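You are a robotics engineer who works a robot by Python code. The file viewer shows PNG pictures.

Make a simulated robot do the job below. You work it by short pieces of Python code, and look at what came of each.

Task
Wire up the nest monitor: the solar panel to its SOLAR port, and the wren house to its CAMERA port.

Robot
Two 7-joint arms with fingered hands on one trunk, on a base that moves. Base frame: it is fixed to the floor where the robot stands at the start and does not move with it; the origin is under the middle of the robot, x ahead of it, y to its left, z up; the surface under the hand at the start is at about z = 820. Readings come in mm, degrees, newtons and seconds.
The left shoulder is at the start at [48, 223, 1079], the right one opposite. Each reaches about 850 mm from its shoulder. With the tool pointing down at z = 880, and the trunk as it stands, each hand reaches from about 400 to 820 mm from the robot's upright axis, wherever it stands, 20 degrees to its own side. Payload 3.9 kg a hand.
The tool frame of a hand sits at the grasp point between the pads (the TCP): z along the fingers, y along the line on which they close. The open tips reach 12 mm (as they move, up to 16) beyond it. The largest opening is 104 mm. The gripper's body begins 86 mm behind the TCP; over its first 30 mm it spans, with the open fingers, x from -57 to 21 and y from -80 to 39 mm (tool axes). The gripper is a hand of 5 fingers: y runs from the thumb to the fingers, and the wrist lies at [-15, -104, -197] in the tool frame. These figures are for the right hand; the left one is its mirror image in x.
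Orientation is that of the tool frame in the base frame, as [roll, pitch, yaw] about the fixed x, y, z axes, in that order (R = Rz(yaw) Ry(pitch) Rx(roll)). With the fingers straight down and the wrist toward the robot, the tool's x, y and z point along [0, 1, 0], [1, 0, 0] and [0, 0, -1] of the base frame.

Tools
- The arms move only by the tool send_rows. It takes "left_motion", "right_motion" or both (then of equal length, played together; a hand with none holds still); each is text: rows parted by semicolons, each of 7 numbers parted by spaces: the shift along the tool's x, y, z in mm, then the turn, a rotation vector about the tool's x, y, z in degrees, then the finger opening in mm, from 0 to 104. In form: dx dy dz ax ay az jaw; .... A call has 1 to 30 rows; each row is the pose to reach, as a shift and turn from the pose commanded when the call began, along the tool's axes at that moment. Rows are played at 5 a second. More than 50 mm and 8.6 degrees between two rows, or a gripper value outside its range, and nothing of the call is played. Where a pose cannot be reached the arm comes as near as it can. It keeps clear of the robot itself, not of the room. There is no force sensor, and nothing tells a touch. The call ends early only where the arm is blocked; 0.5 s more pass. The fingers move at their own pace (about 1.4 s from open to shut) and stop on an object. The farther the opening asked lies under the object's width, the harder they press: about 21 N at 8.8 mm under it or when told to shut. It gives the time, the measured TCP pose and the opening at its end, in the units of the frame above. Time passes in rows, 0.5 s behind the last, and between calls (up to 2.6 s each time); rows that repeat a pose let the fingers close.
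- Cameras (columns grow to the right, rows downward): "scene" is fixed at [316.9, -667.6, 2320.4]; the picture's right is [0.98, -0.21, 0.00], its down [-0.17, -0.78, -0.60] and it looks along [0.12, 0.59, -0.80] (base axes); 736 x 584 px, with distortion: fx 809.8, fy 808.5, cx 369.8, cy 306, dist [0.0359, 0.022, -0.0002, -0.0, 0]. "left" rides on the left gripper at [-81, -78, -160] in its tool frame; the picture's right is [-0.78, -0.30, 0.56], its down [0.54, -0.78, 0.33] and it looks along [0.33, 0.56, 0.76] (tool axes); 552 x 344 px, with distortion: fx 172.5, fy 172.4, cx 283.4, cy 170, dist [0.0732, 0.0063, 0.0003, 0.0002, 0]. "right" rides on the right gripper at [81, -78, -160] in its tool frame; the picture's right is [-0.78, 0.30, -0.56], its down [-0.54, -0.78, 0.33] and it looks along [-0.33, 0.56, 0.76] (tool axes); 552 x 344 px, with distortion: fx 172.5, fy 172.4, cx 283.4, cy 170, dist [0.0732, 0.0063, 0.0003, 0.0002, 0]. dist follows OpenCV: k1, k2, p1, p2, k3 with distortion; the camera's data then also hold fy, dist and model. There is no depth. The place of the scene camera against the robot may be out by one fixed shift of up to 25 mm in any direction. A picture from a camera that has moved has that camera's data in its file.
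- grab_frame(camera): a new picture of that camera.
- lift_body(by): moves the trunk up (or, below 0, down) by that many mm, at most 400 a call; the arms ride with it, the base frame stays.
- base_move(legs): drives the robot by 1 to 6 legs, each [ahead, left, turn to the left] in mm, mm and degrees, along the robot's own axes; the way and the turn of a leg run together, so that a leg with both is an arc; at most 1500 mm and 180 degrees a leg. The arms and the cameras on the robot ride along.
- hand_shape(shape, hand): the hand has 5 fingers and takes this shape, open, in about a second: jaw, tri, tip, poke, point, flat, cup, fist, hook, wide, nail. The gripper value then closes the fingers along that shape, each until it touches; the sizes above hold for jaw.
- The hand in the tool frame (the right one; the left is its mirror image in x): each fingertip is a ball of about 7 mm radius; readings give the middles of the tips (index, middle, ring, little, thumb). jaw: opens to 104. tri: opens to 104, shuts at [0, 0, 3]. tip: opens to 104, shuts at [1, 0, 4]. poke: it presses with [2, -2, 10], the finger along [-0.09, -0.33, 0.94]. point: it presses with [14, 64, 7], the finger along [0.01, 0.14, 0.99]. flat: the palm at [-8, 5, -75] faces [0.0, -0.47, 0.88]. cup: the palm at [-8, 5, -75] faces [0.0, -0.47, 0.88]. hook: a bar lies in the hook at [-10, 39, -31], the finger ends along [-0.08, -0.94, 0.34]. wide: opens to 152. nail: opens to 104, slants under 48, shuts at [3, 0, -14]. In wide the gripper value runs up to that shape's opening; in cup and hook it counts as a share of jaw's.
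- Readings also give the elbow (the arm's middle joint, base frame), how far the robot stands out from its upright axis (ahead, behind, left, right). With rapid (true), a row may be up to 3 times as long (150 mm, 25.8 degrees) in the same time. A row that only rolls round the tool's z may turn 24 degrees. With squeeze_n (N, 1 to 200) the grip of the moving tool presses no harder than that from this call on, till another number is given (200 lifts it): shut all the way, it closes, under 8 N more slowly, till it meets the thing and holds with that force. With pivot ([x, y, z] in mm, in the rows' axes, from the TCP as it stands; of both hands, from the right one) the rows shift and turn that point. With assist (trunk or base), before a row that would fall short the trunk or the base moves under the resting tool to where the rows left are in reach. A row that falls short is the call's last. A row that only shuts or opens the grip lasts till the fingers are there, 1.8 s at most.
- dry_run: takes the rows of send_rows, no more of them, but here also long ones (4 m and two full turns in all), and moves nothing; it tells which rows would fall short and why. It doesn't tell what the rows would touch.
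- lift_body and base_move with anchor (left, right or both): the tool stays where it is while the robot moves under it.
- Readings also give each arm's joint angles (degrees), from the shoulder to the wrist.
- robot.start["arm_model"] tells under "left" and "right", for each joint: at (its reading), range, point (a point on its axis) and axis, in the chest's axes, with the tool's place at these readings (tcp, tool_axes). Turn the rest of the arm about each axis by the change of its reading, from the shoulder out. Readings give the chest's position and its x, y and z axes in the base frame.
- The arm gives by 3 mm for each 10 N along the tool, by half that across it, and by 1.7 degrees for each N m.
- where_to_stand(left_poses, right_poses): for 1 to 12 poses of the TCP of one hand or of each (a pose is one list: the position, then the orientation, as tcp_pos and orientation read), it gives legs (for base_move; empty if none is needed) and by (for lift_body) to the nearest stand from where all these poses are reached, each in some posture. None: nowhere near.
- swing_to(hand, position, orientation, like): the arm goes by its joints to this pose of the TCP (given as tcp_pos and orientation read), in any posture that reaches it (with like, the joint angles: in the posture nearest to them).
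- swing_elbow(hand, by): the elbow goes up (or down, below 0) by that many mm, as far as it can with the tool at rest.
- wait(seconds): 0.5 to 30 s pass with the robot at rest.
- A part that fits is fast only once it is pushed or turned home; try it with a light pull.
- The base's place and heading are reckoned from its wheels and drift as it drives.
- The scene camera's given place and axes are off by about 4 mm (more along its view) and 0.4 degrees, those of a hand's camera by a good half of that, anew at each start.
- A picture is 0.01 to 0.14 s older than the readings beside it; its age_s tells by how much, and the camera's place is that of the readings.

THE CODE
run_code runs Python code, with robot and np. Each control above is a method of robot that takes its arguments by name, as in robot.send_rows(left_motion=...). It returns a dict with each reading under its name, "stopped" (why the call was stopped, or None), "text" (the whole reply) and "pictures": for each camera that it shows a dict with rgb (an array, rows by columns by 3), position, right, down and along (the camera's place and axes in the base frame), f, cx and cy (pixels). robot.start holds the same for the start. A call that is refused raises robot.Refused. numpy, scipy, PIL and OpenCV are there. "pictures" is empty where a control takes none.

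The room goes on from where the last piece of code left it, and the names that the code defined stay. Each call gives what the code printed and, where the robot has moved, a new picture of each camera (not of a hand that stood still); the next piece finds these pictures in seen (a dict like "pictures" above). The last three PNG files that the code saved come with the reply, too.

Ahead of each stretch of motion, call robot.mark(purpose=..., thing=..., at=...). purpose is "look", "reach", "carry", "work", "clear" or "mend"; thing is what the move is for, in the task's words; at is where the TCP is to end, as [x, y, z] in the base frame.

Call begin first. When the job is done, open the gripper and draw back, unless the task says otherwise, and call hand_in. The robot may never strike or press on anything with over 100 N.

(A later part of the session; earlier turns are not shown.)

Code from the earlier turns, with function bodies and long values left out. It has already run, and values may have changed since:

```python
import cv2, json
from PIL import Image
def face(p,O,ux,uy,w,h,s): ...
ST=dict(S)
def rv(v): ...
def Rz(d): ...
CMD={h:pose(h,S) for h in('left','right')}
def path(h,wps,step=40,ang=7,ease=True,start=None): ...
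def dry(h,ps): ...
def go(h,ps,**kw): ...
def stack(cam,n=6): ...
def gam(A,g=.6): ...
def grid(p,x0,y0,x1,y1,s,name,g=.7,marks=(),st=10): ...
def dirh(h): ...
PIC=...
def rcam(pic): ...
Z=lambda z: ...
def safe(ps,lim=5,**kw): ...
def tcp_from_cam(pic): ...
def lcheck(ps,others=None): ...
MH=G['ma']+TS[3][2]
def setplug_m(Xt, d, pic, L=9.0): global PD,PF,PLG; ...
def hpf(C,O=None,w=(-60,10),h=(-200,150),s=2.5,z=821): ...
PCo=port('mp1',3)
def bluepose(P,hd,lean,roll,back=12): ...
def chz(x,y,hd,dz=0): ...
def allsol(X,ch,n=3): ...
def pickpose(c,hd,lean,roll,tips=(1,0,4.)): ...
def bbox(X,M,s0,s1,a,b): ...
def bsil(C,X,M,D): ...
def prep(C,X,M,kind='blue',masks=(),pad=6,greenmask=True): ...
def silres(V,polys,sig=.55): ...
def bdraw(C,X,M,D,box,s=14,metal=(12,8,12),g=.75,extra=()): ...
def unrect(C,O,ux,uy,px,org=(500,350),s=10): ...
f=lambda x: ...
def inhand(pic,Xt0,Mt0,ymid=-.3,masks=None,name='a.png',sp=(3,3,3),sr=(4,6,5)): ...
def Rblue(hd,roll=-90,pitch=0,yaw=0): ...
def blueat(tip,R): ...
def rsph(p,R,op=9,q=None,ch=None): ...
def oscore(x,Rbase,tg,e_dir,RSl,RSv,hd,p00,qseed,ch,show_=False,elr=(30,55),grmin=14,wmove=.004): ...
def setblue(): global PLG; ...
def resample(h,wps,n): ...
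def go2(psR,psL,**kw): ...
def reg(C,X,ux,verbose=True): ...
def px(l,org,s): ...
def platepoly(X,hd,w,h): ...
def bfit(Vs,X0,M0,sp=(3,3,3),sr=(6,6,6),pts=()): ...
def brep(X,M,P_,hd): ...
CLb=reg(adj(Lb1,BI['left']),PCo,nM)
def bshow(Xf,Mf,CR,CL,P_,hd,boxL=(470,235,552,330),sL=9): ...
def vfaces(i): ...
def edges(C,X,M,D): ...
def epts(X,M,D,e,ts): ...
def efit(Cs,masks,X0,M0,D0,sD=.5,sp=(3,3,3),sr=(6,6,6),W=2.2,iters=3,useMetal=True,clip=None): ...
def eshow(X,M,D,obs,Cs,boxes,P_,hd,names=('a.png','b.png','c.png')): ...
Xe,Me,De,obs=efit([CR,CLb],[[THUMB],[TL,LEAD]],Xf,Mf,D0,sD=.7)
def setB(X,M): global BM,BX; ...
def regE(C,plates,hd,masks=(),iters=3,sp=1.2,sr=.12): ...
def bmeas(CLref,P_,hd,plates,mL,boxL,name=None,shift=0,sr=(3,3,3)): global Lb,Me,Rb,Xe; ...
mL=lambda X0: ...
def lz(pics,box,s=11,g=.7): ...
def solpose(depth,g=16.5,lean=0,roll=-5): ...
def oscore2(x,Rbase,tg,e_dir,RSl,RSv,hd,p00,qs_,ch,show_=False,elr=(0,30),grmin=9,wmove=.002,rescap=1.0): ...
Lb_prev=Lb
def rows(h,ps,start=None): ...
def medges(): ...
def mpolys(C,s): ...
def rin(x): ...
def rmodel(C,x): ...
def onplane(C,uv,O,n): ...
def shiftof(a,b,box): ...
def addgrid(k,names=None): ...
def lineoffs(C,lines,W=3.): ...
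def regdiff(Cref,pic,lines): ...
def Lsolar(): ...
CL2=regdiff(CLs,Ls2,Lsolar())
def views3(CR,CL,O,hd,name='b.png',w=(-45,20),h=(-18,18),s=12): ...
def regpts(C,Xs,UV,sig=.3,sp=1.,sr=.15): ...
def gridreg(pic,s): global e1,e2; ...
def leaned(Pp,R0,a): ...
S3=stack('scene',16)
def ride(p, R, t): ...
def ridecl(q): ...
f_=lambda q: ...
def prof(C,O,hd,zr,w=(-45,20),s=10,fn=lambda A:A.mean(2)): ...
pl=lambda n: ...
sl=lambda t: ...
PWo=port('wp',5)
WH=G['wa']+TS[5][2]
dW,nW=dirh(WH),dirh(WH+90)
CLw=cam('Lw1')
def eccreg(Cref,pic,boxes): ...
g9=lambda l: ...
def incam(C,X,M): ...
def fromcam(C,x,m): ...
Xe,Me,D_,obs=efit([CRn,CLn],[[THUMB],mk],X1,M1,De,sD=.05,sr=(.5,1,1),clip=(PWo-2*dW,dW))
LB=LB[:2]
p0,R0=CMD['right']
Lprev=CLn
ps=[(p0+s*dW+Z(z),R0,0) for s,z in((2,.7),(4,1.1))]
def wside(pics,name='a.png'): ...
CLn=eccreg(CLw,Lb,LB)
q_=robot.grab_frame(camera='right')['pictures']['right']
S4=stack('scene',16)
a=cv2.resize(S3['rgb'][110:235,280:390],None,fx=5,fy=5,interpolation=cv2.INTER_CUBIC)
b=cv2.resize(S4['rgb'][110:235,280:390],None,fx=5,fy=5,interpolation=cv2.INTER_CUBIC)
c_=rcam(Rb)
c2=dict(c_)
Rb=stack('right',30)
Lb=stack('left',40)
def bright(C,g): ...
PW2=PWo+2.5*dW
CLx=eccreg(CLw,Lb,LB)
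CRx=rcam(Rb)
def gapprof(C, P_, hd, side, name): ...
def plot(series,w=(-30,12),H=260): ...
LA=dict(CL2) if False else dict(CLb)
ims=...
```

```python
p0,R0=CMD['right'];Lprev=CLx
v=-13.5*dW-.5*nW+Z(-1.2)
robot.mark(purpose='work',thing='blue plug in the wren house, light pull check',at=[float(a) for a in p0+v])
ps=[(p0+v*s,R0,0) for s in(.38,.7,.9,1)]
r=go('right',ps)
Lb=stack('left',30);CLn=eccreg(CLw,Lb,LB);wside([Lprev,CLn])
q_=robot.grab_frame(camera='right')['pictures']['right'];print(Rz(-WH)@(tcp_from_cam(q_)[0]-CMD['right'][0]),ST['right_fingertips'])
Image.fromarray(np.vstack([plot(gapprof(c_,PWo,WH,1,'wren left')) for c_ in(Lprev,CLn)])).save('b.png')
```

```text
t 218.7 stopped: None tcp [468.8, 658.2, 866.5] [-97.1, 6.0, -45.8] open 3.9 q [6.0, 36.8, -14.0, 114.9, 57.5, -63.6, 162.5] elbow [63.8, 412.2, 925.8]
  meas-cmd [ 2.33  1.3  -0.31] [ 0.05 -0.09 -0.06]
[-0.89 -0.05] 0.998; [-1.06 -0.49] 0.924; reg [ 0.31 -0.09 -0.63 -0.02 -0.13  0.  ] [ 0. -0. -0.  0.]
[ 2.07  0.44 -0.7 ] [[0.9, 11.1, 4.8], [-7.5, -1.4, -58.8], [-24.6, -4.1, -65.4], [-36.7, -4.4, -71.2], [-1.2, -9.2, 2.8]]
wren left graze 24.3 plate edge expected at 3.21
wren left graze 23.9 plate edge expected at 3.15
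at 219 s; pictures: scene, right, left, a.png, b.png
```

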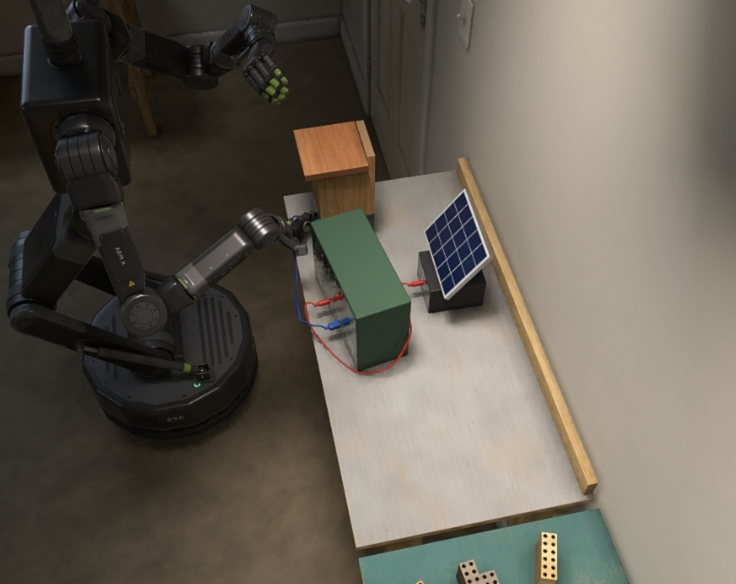

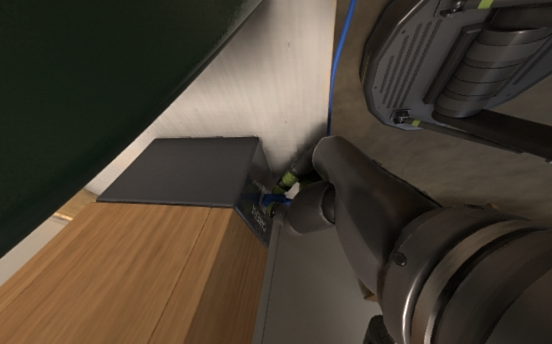

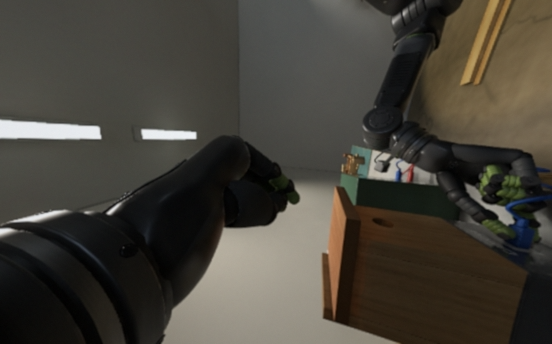

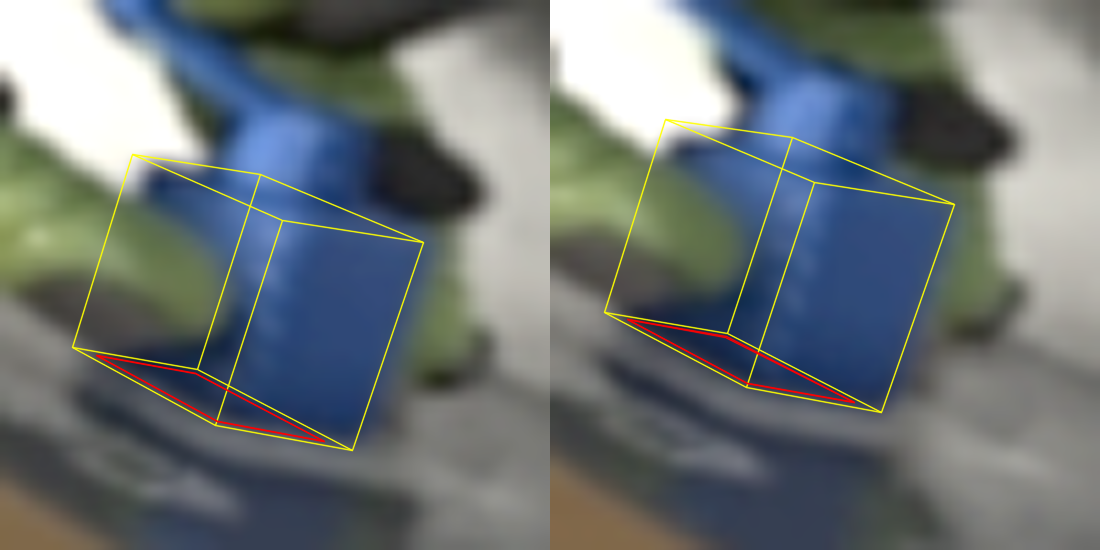

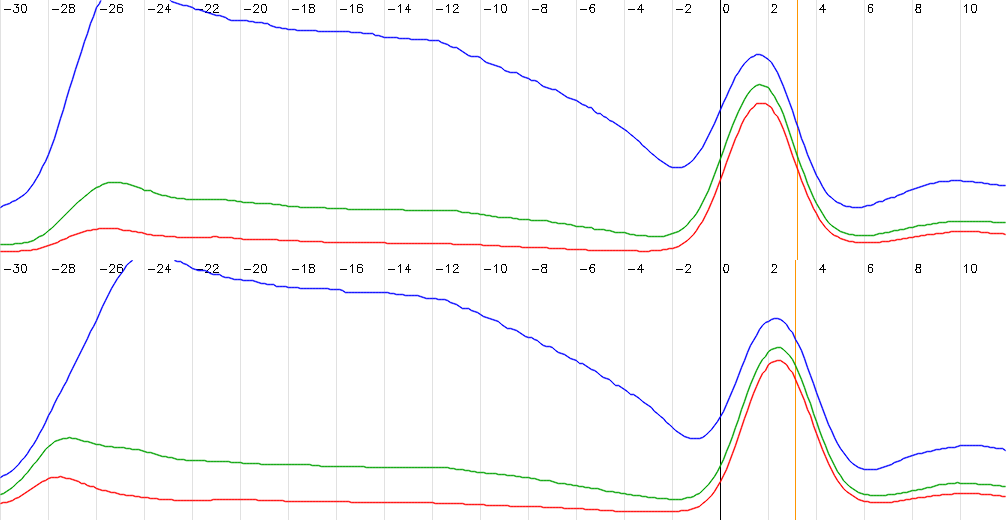

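```python
p0,R0=CMD['right'];n0=p0+2.2*dW
psA=[(n0,R0,19),(n0,R0,22),(n0-9*nW-1.5*dW+Z(1),R0,22),(n0-24*nW-6*dW+Z(3),R0,22),(n0-38*nW-16*dW+Z(22),R0,24)]
if safe(psA,lim=4):
    robot.mark(purpose='clear',thing='blue plug in the wren house',at=[float(v) for v in psA[-1][0]])
    r=go('right',psA)
    Lb=stack('left',30);CLn=eccreg(CLw,Lb,LB);Rb=stack('right',12)
    Image.fromarray(grid(bright(CLn,1.3),440,130,552,270,7,None,g=.7)).save('a.png')
    Image.fromarray(cv2.resize(gam(Rb['rgb'],.65),None,fx=2,fy=2,interpolation=cv2.INTER_CUBIC)).save('b.png')
```

```text
clearances {'mon': (21, 0), 'wren': (5, 0), 'ik': (0, 0)} end q [  2.  43.  -8. 118.  65. -64. 161.]
t 220.7 stopped: None tcp [452.5, 620.7, 890.0] [-97.1, 6.0, -45.8] open 24.8 q [1.7, 42.7, -7.1, 118.1, 64.9, -64.3, 160.7] elbow [44.7, 386.8, 948.4]
  meas-cmd [-0.11  1.78  1.19] [ 0.05 -0.09 -0.06]
[-0.55  1.14] 0.994; [-0.58  1.16] 0.985; reg [ 0.03 -1.09 -0.96 -0.14 -0.08  0.03] [ 0.  -0.1 -0.   0. ]
at 221 s; pictures: scene, right, a.png, b.png
```

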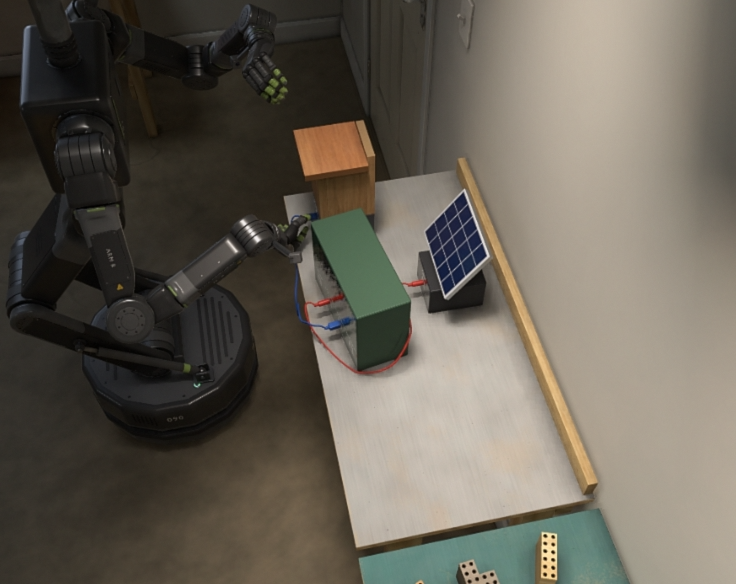

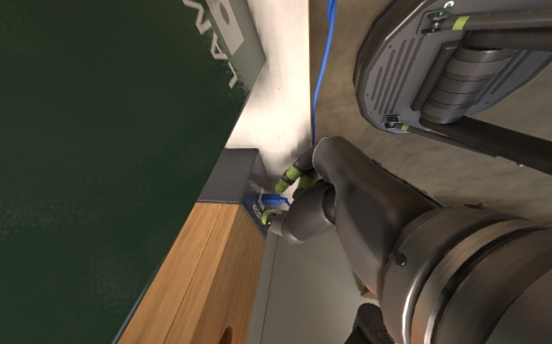

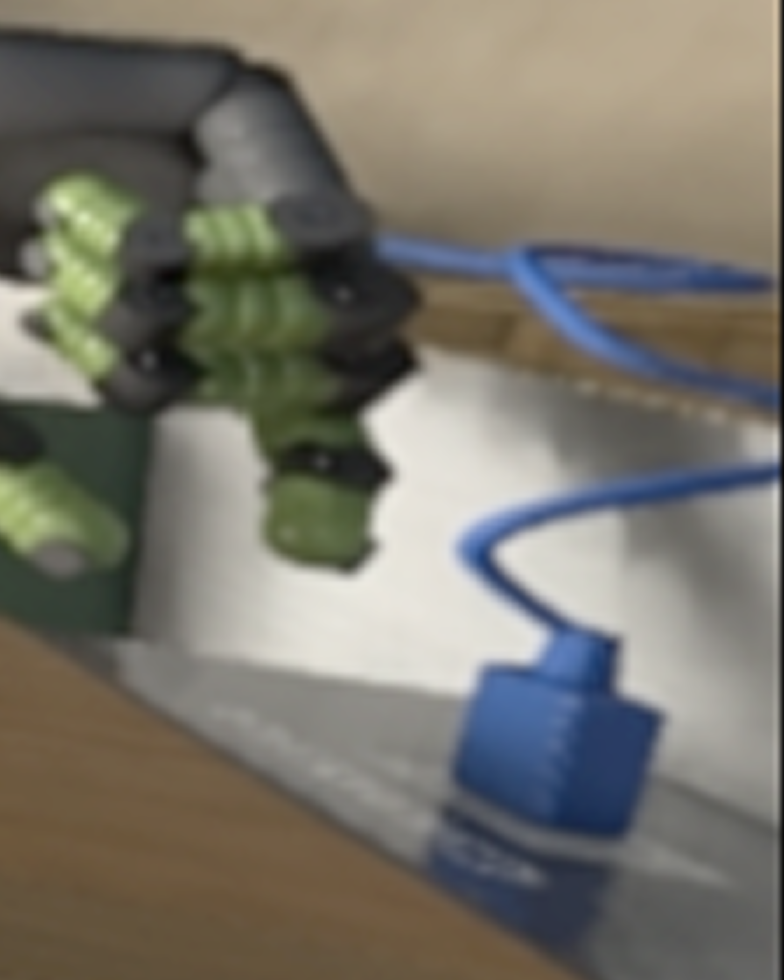

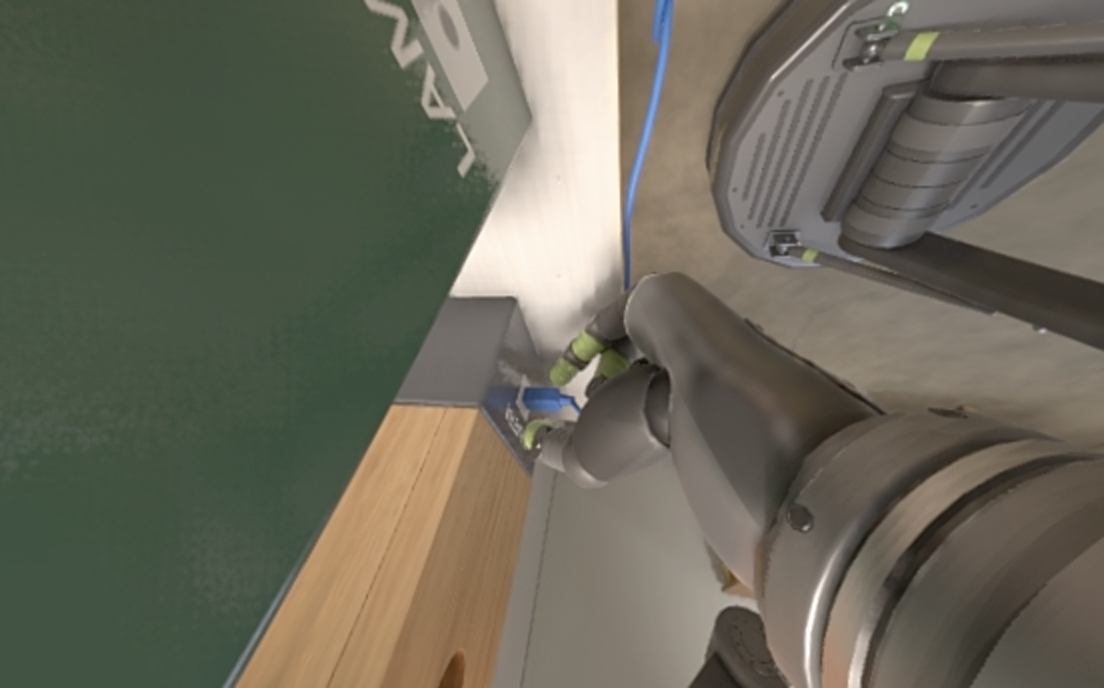

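```python
p0,R0=CMD['right']
psR=path('right',[(p0+[-35,-22,38],R0,45),(p0+[-95,-75,85],R0,80)],step=34,ang=7)
pL,RL=CMD['left'];psL=resample('left',[(pL+[-60,10,10],RL,70)],len(psR))
if safe(psR,lim=10) and lcheck(psL):
    robot.mark(purpose='clear',thing='nest monitor, wiring finished',at=[float(v) for v in psR[-1][0]])
    r=go2(psR,psL)
    Rf_=stack('right',16);Lf_=stack('left',16);Sf=stack('scene',16)
    Image.fromarray(np.vstack([cv2.resize(gam(p['rgb'],.65),None,fx=2,fy=2,interpolation=cv2.INTER_CUBIC) for p in (Rf_,Lf_)])).save('a.png')
    Image.fromarray(cv2.resize(gam(Sf['rgb'][110:400,255:510],.8),None,fx=4,fy=4,interpolation=cv2.INTER_CUBIC)).save('b.png')
    S0=PIC['S'][0]
    for nm,bx_ in(('wren roof',(288,118,380,178)),('monitor top',(335,205,385,250)),('monitor corner',(352,295,412,325)),('panel',(440,185,495,290))):
        print(nm,shiftof(S0,Sf,bx_))
```

```text
clearances {'wren': (24, 0), 'ik': (0, 0)} end q [-26.  51.  30. 133.  86. -70. 157.]
{'wren': (81, 0), 'roof': (70, 0), 'ik': (0, 0)} [ 43.  21. -26. 123.  96. -61. -73.]
every row is in reach
left fingertips at the last pose, as now bent (base frame): [[367.0, 777.0, 1149.0], [380.0, 775.0, 1163.0], [387.0, 775.0, 1178.0], [390.0, 781.0, 1197.0], [364.0, 775.0, 1162.0
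t 223.2 stopped: None tcp [357.8, 544.0, 975.2] [-97.2, 6.1, -45.6] open 81.7 q [-25.3, 50.4, 30.4, 133.2, 85.5, -71.2, 156.6] elbow [-49.8, 348.2, 1003.3]
  meas-cmd [0.19 0.08 1.39] [0.05 0.05 0.15]
t 223.2 stopped: None tcp [370.8, 777.0, 1154.5] [133.0, -50.5, -6.6] open 68.6 q [43.5, 20.8, -26.2, 122.8, 95.3, -61.4, -72.4] elbow [251.4, 1158.3, 973.9]
  meas-cmd [-0.8 -0.8 -0.7] [ 0.04 -0.21 -0.02]
wren roof (array([ 1.21, -0.29], dtype=float32), 0.9206451116923283)
Traceback (most recent call last):
  File "code201", line 12, in <module>
    print(nm,shiftof(S0,Sf,bx_))
             ~~~~~~~^^^^^^^^^^^
  File "code161", line 3, in shiftof
    W=np.eye(2,3,dtype=np.float32);cc,W=cv2.findTransformECC(g(a),g(b),W,cv2.MOTION_TRANSLATION,(3,100,1e-6),None,1);return W[:,2],cc
                                        ~~~~~~~~~~~~~~~~~~~~^^^^^^^^^^^^^^^^^^^^^^^^^^^^^^^^^^^^^^^^^^^^^^^^^^^^^^^^
cv2.error: OpenCV(4.12.0) /io/opencv/modules/video/src/ecc.cpp:589: error: (-7:Iterations do not converge) The algorithm stopped before its convergence. The correlation is going to be minimized. Images may be uncorrelated or non-overlapped in function 'findTransformECC'
at 223 s; pictures: scene, right, left, a.png, b.png
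```

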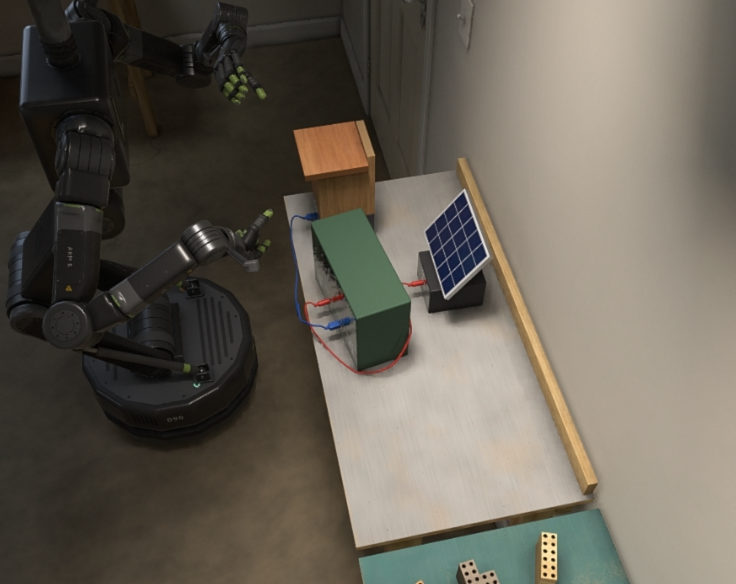

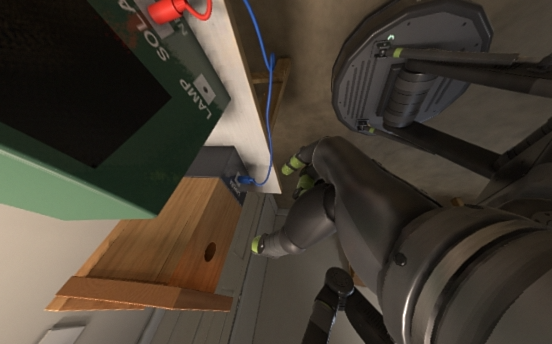

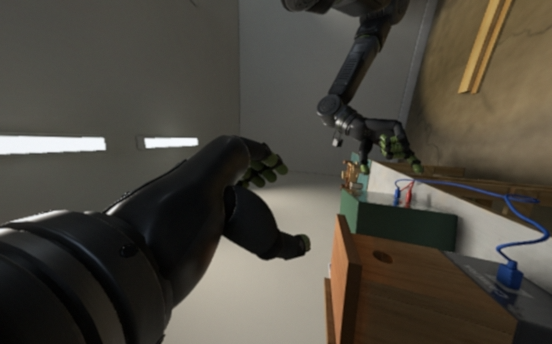

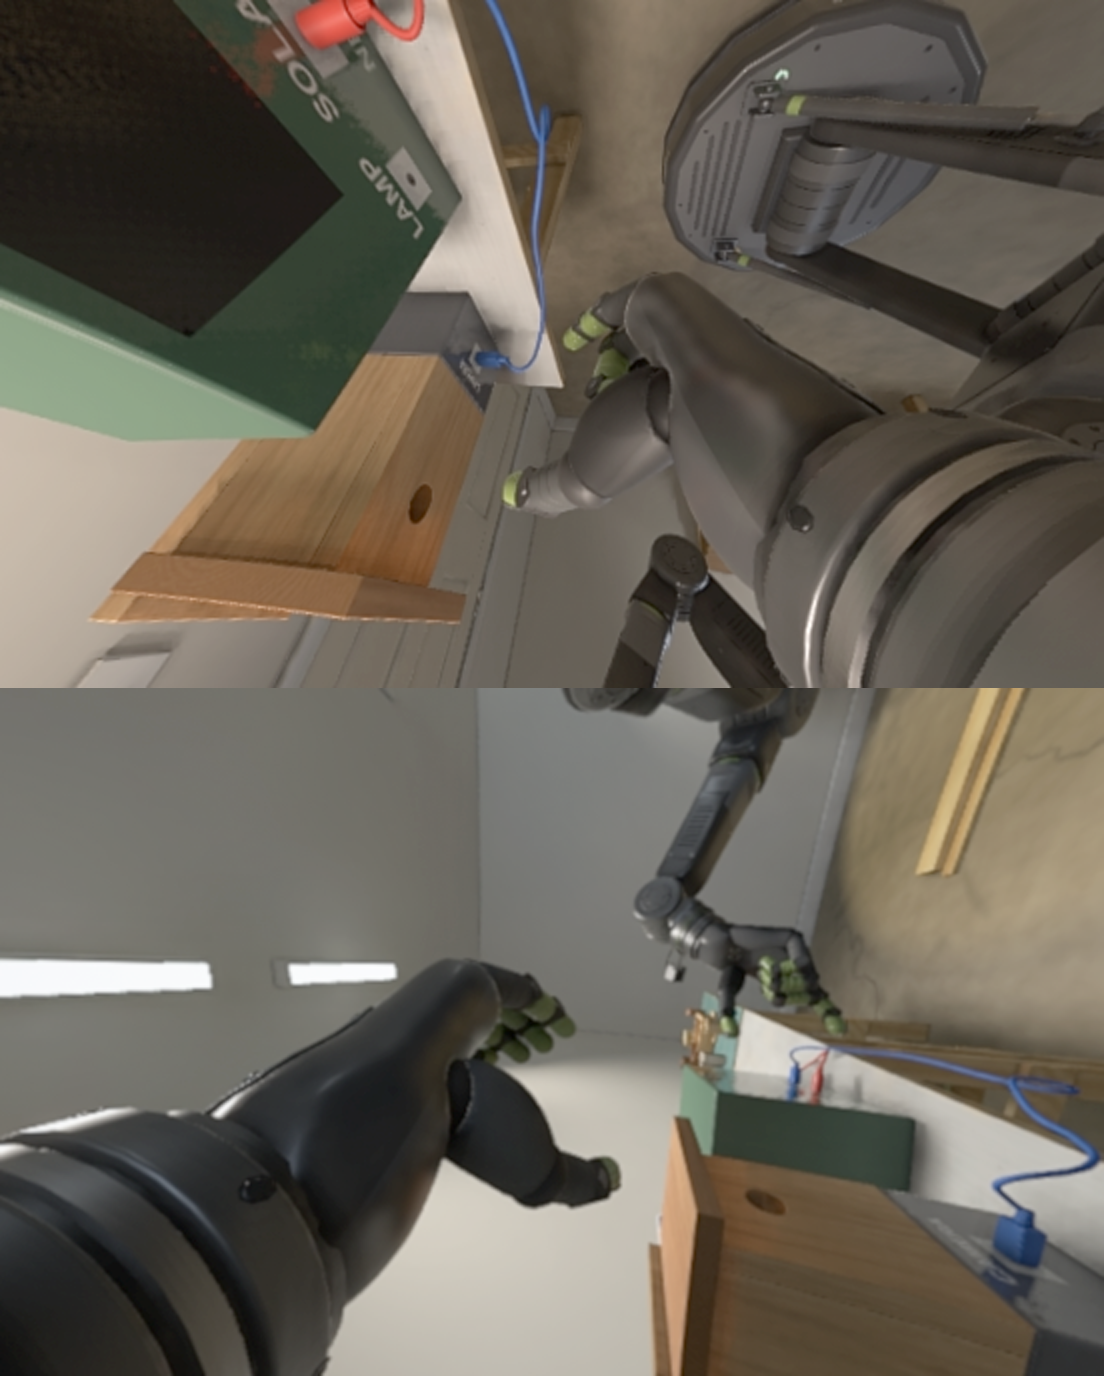

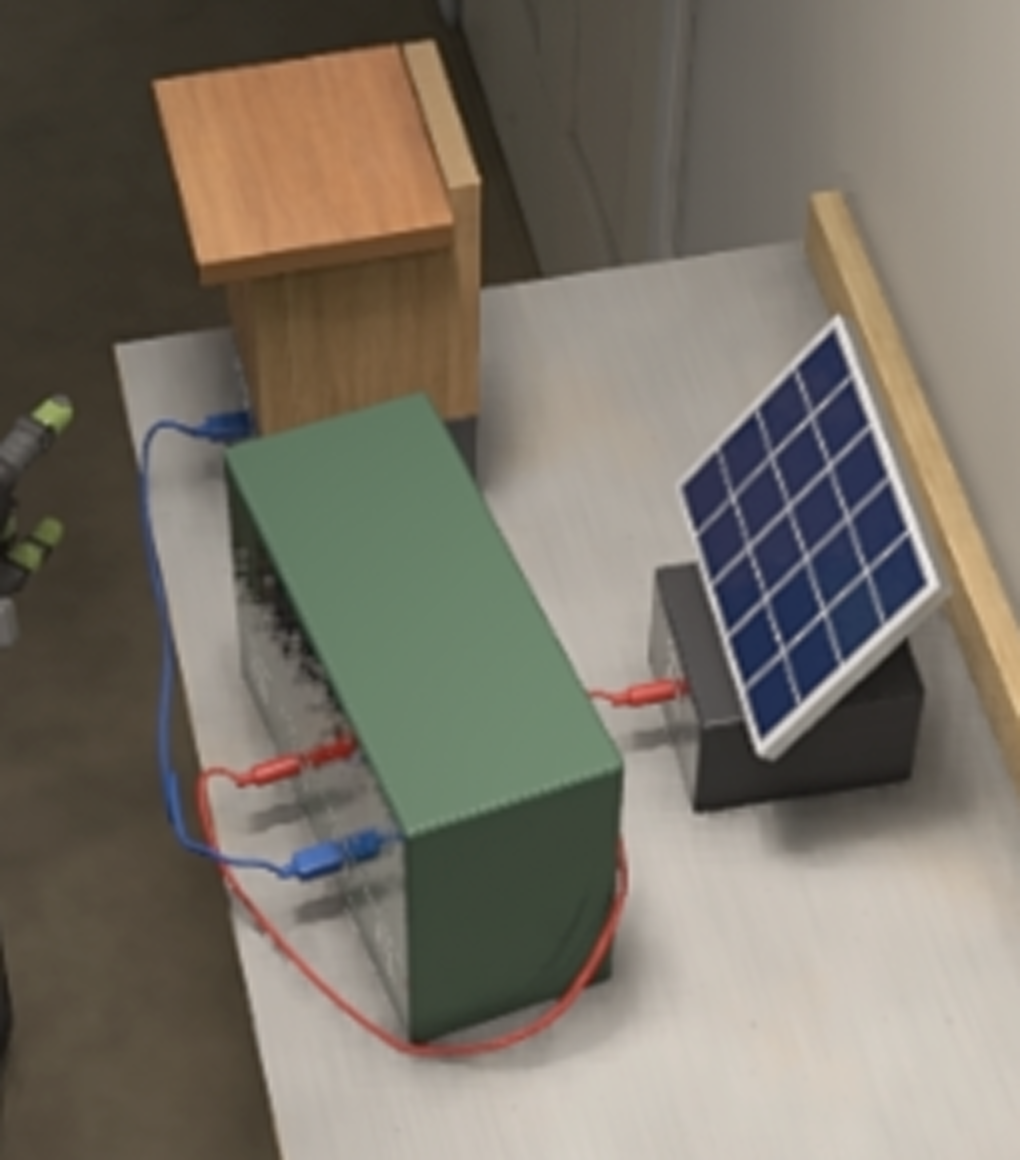

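```python
from PIL import Image
r = robot.grab_frame(camera="scene")
im = r["pictures"]["scene"]["rgb"]
Image.fromarray(im).resize((im.shape[1]*2, im.shape[0]*2), Image.LANCZOS).save("/tmp/final_scene.png")
r2 = robot.grab_frame(camera="right")
im2 = r2["pictures"]["right"]["rgb"]
Image.fromarray(im2).resize((im2.shape[1]*2, im2.shape[0]*2), Image.LANCZOS).save("/tmp/final_right.png")
r3 = robot.grab_frame(camera="left")
im3 = r3["pictures"]["left"]["rgb"]
Image.fromarray(im3).resize((im3.shape[1]*2, im3.shape[0]*2), Image.LANCZOS).save("/tmp/final_left.png")
print(r["text"][:1500])
```

```text
taken
at 223 s; pictures: final_scene.png, final_right.png, final_left.png
```

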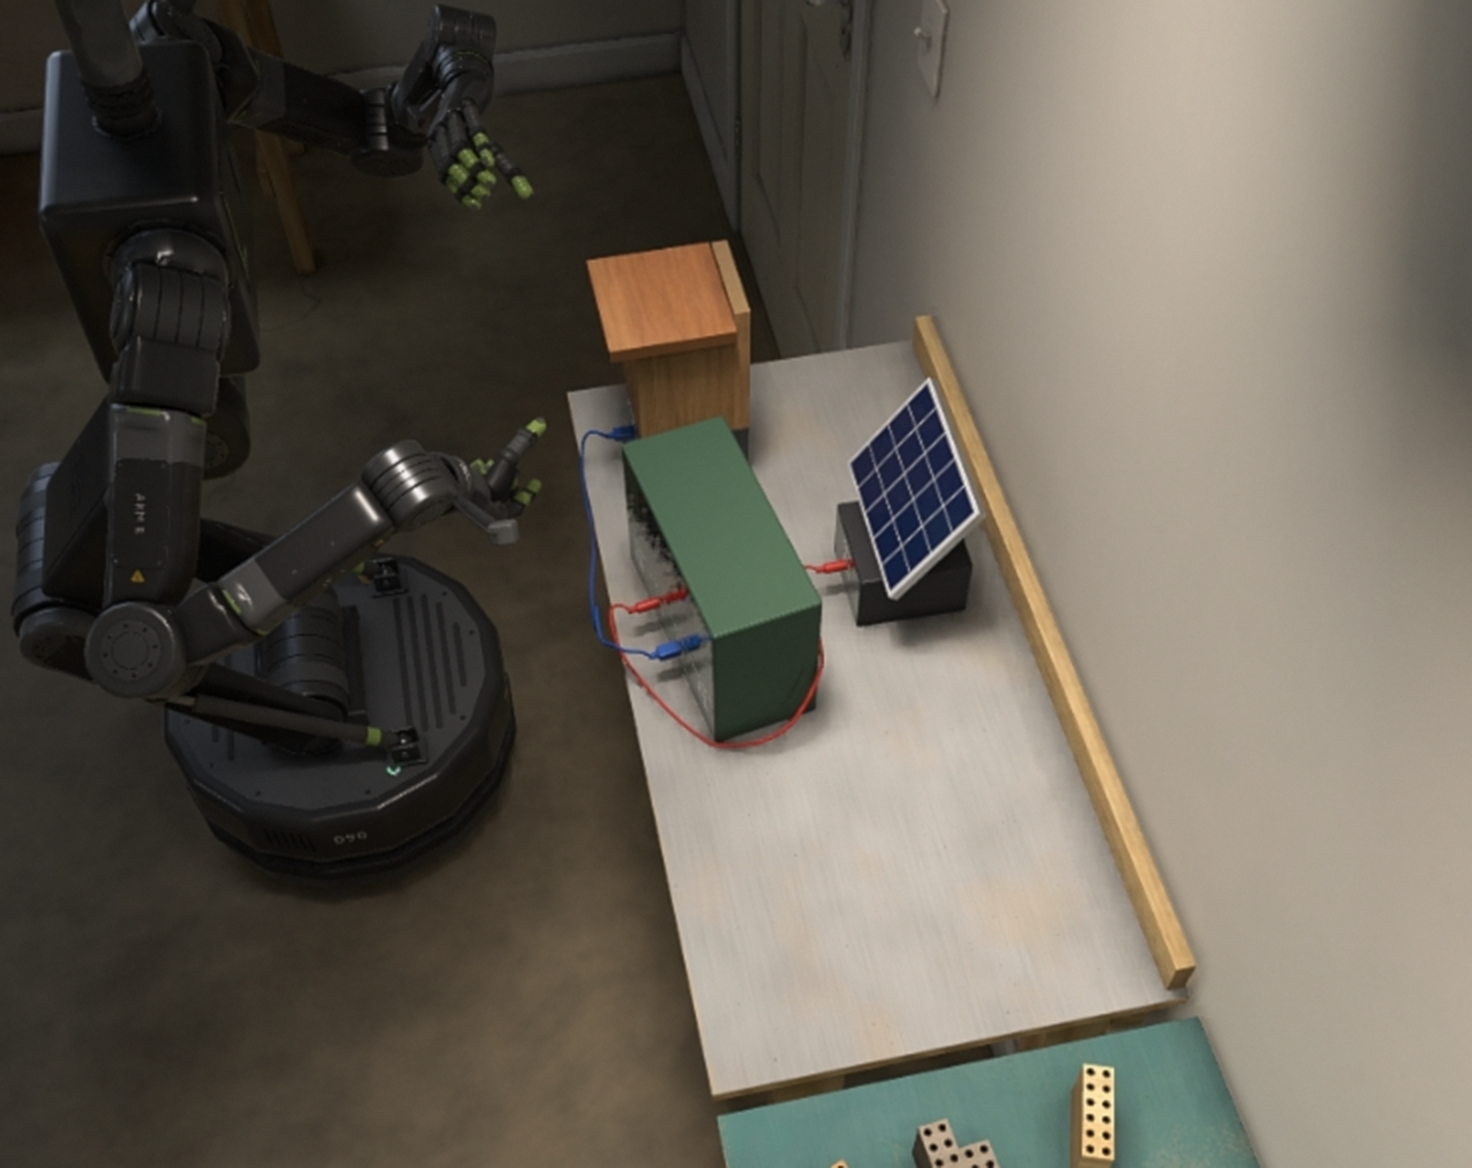

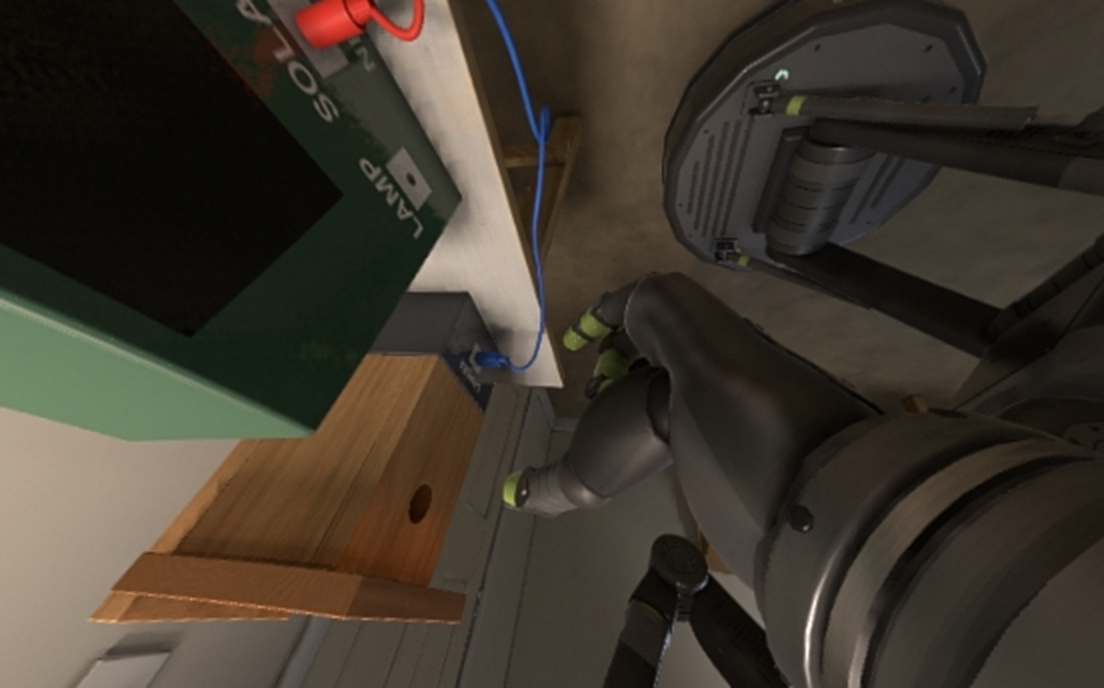

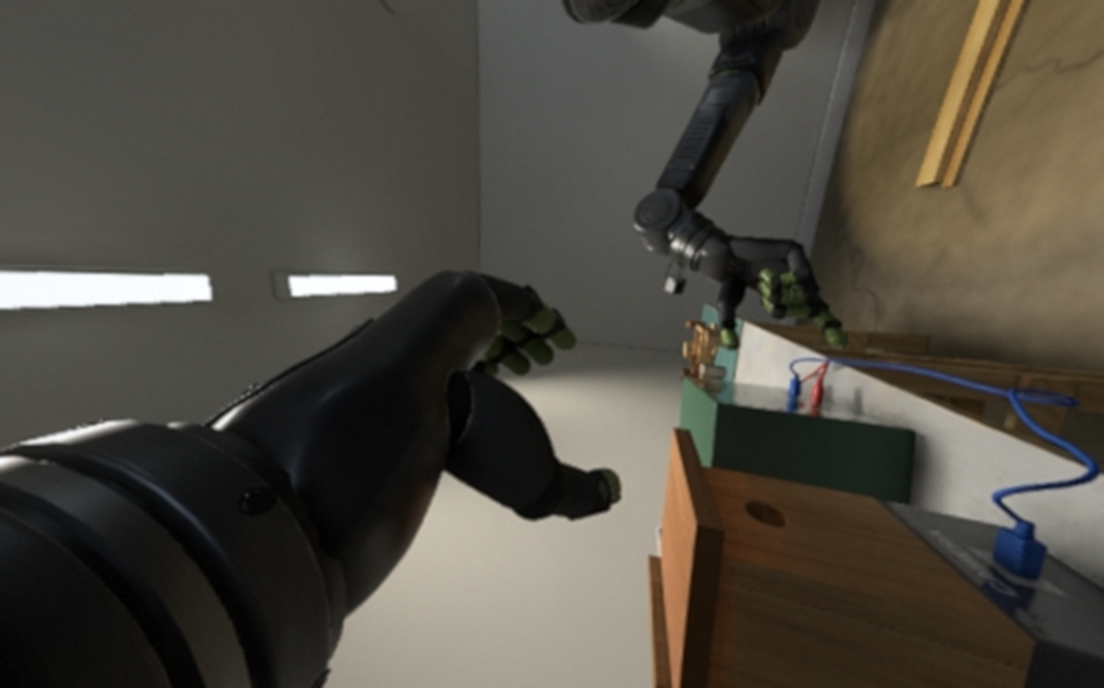

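Request:
hand_in()

```text
Handed in.
```

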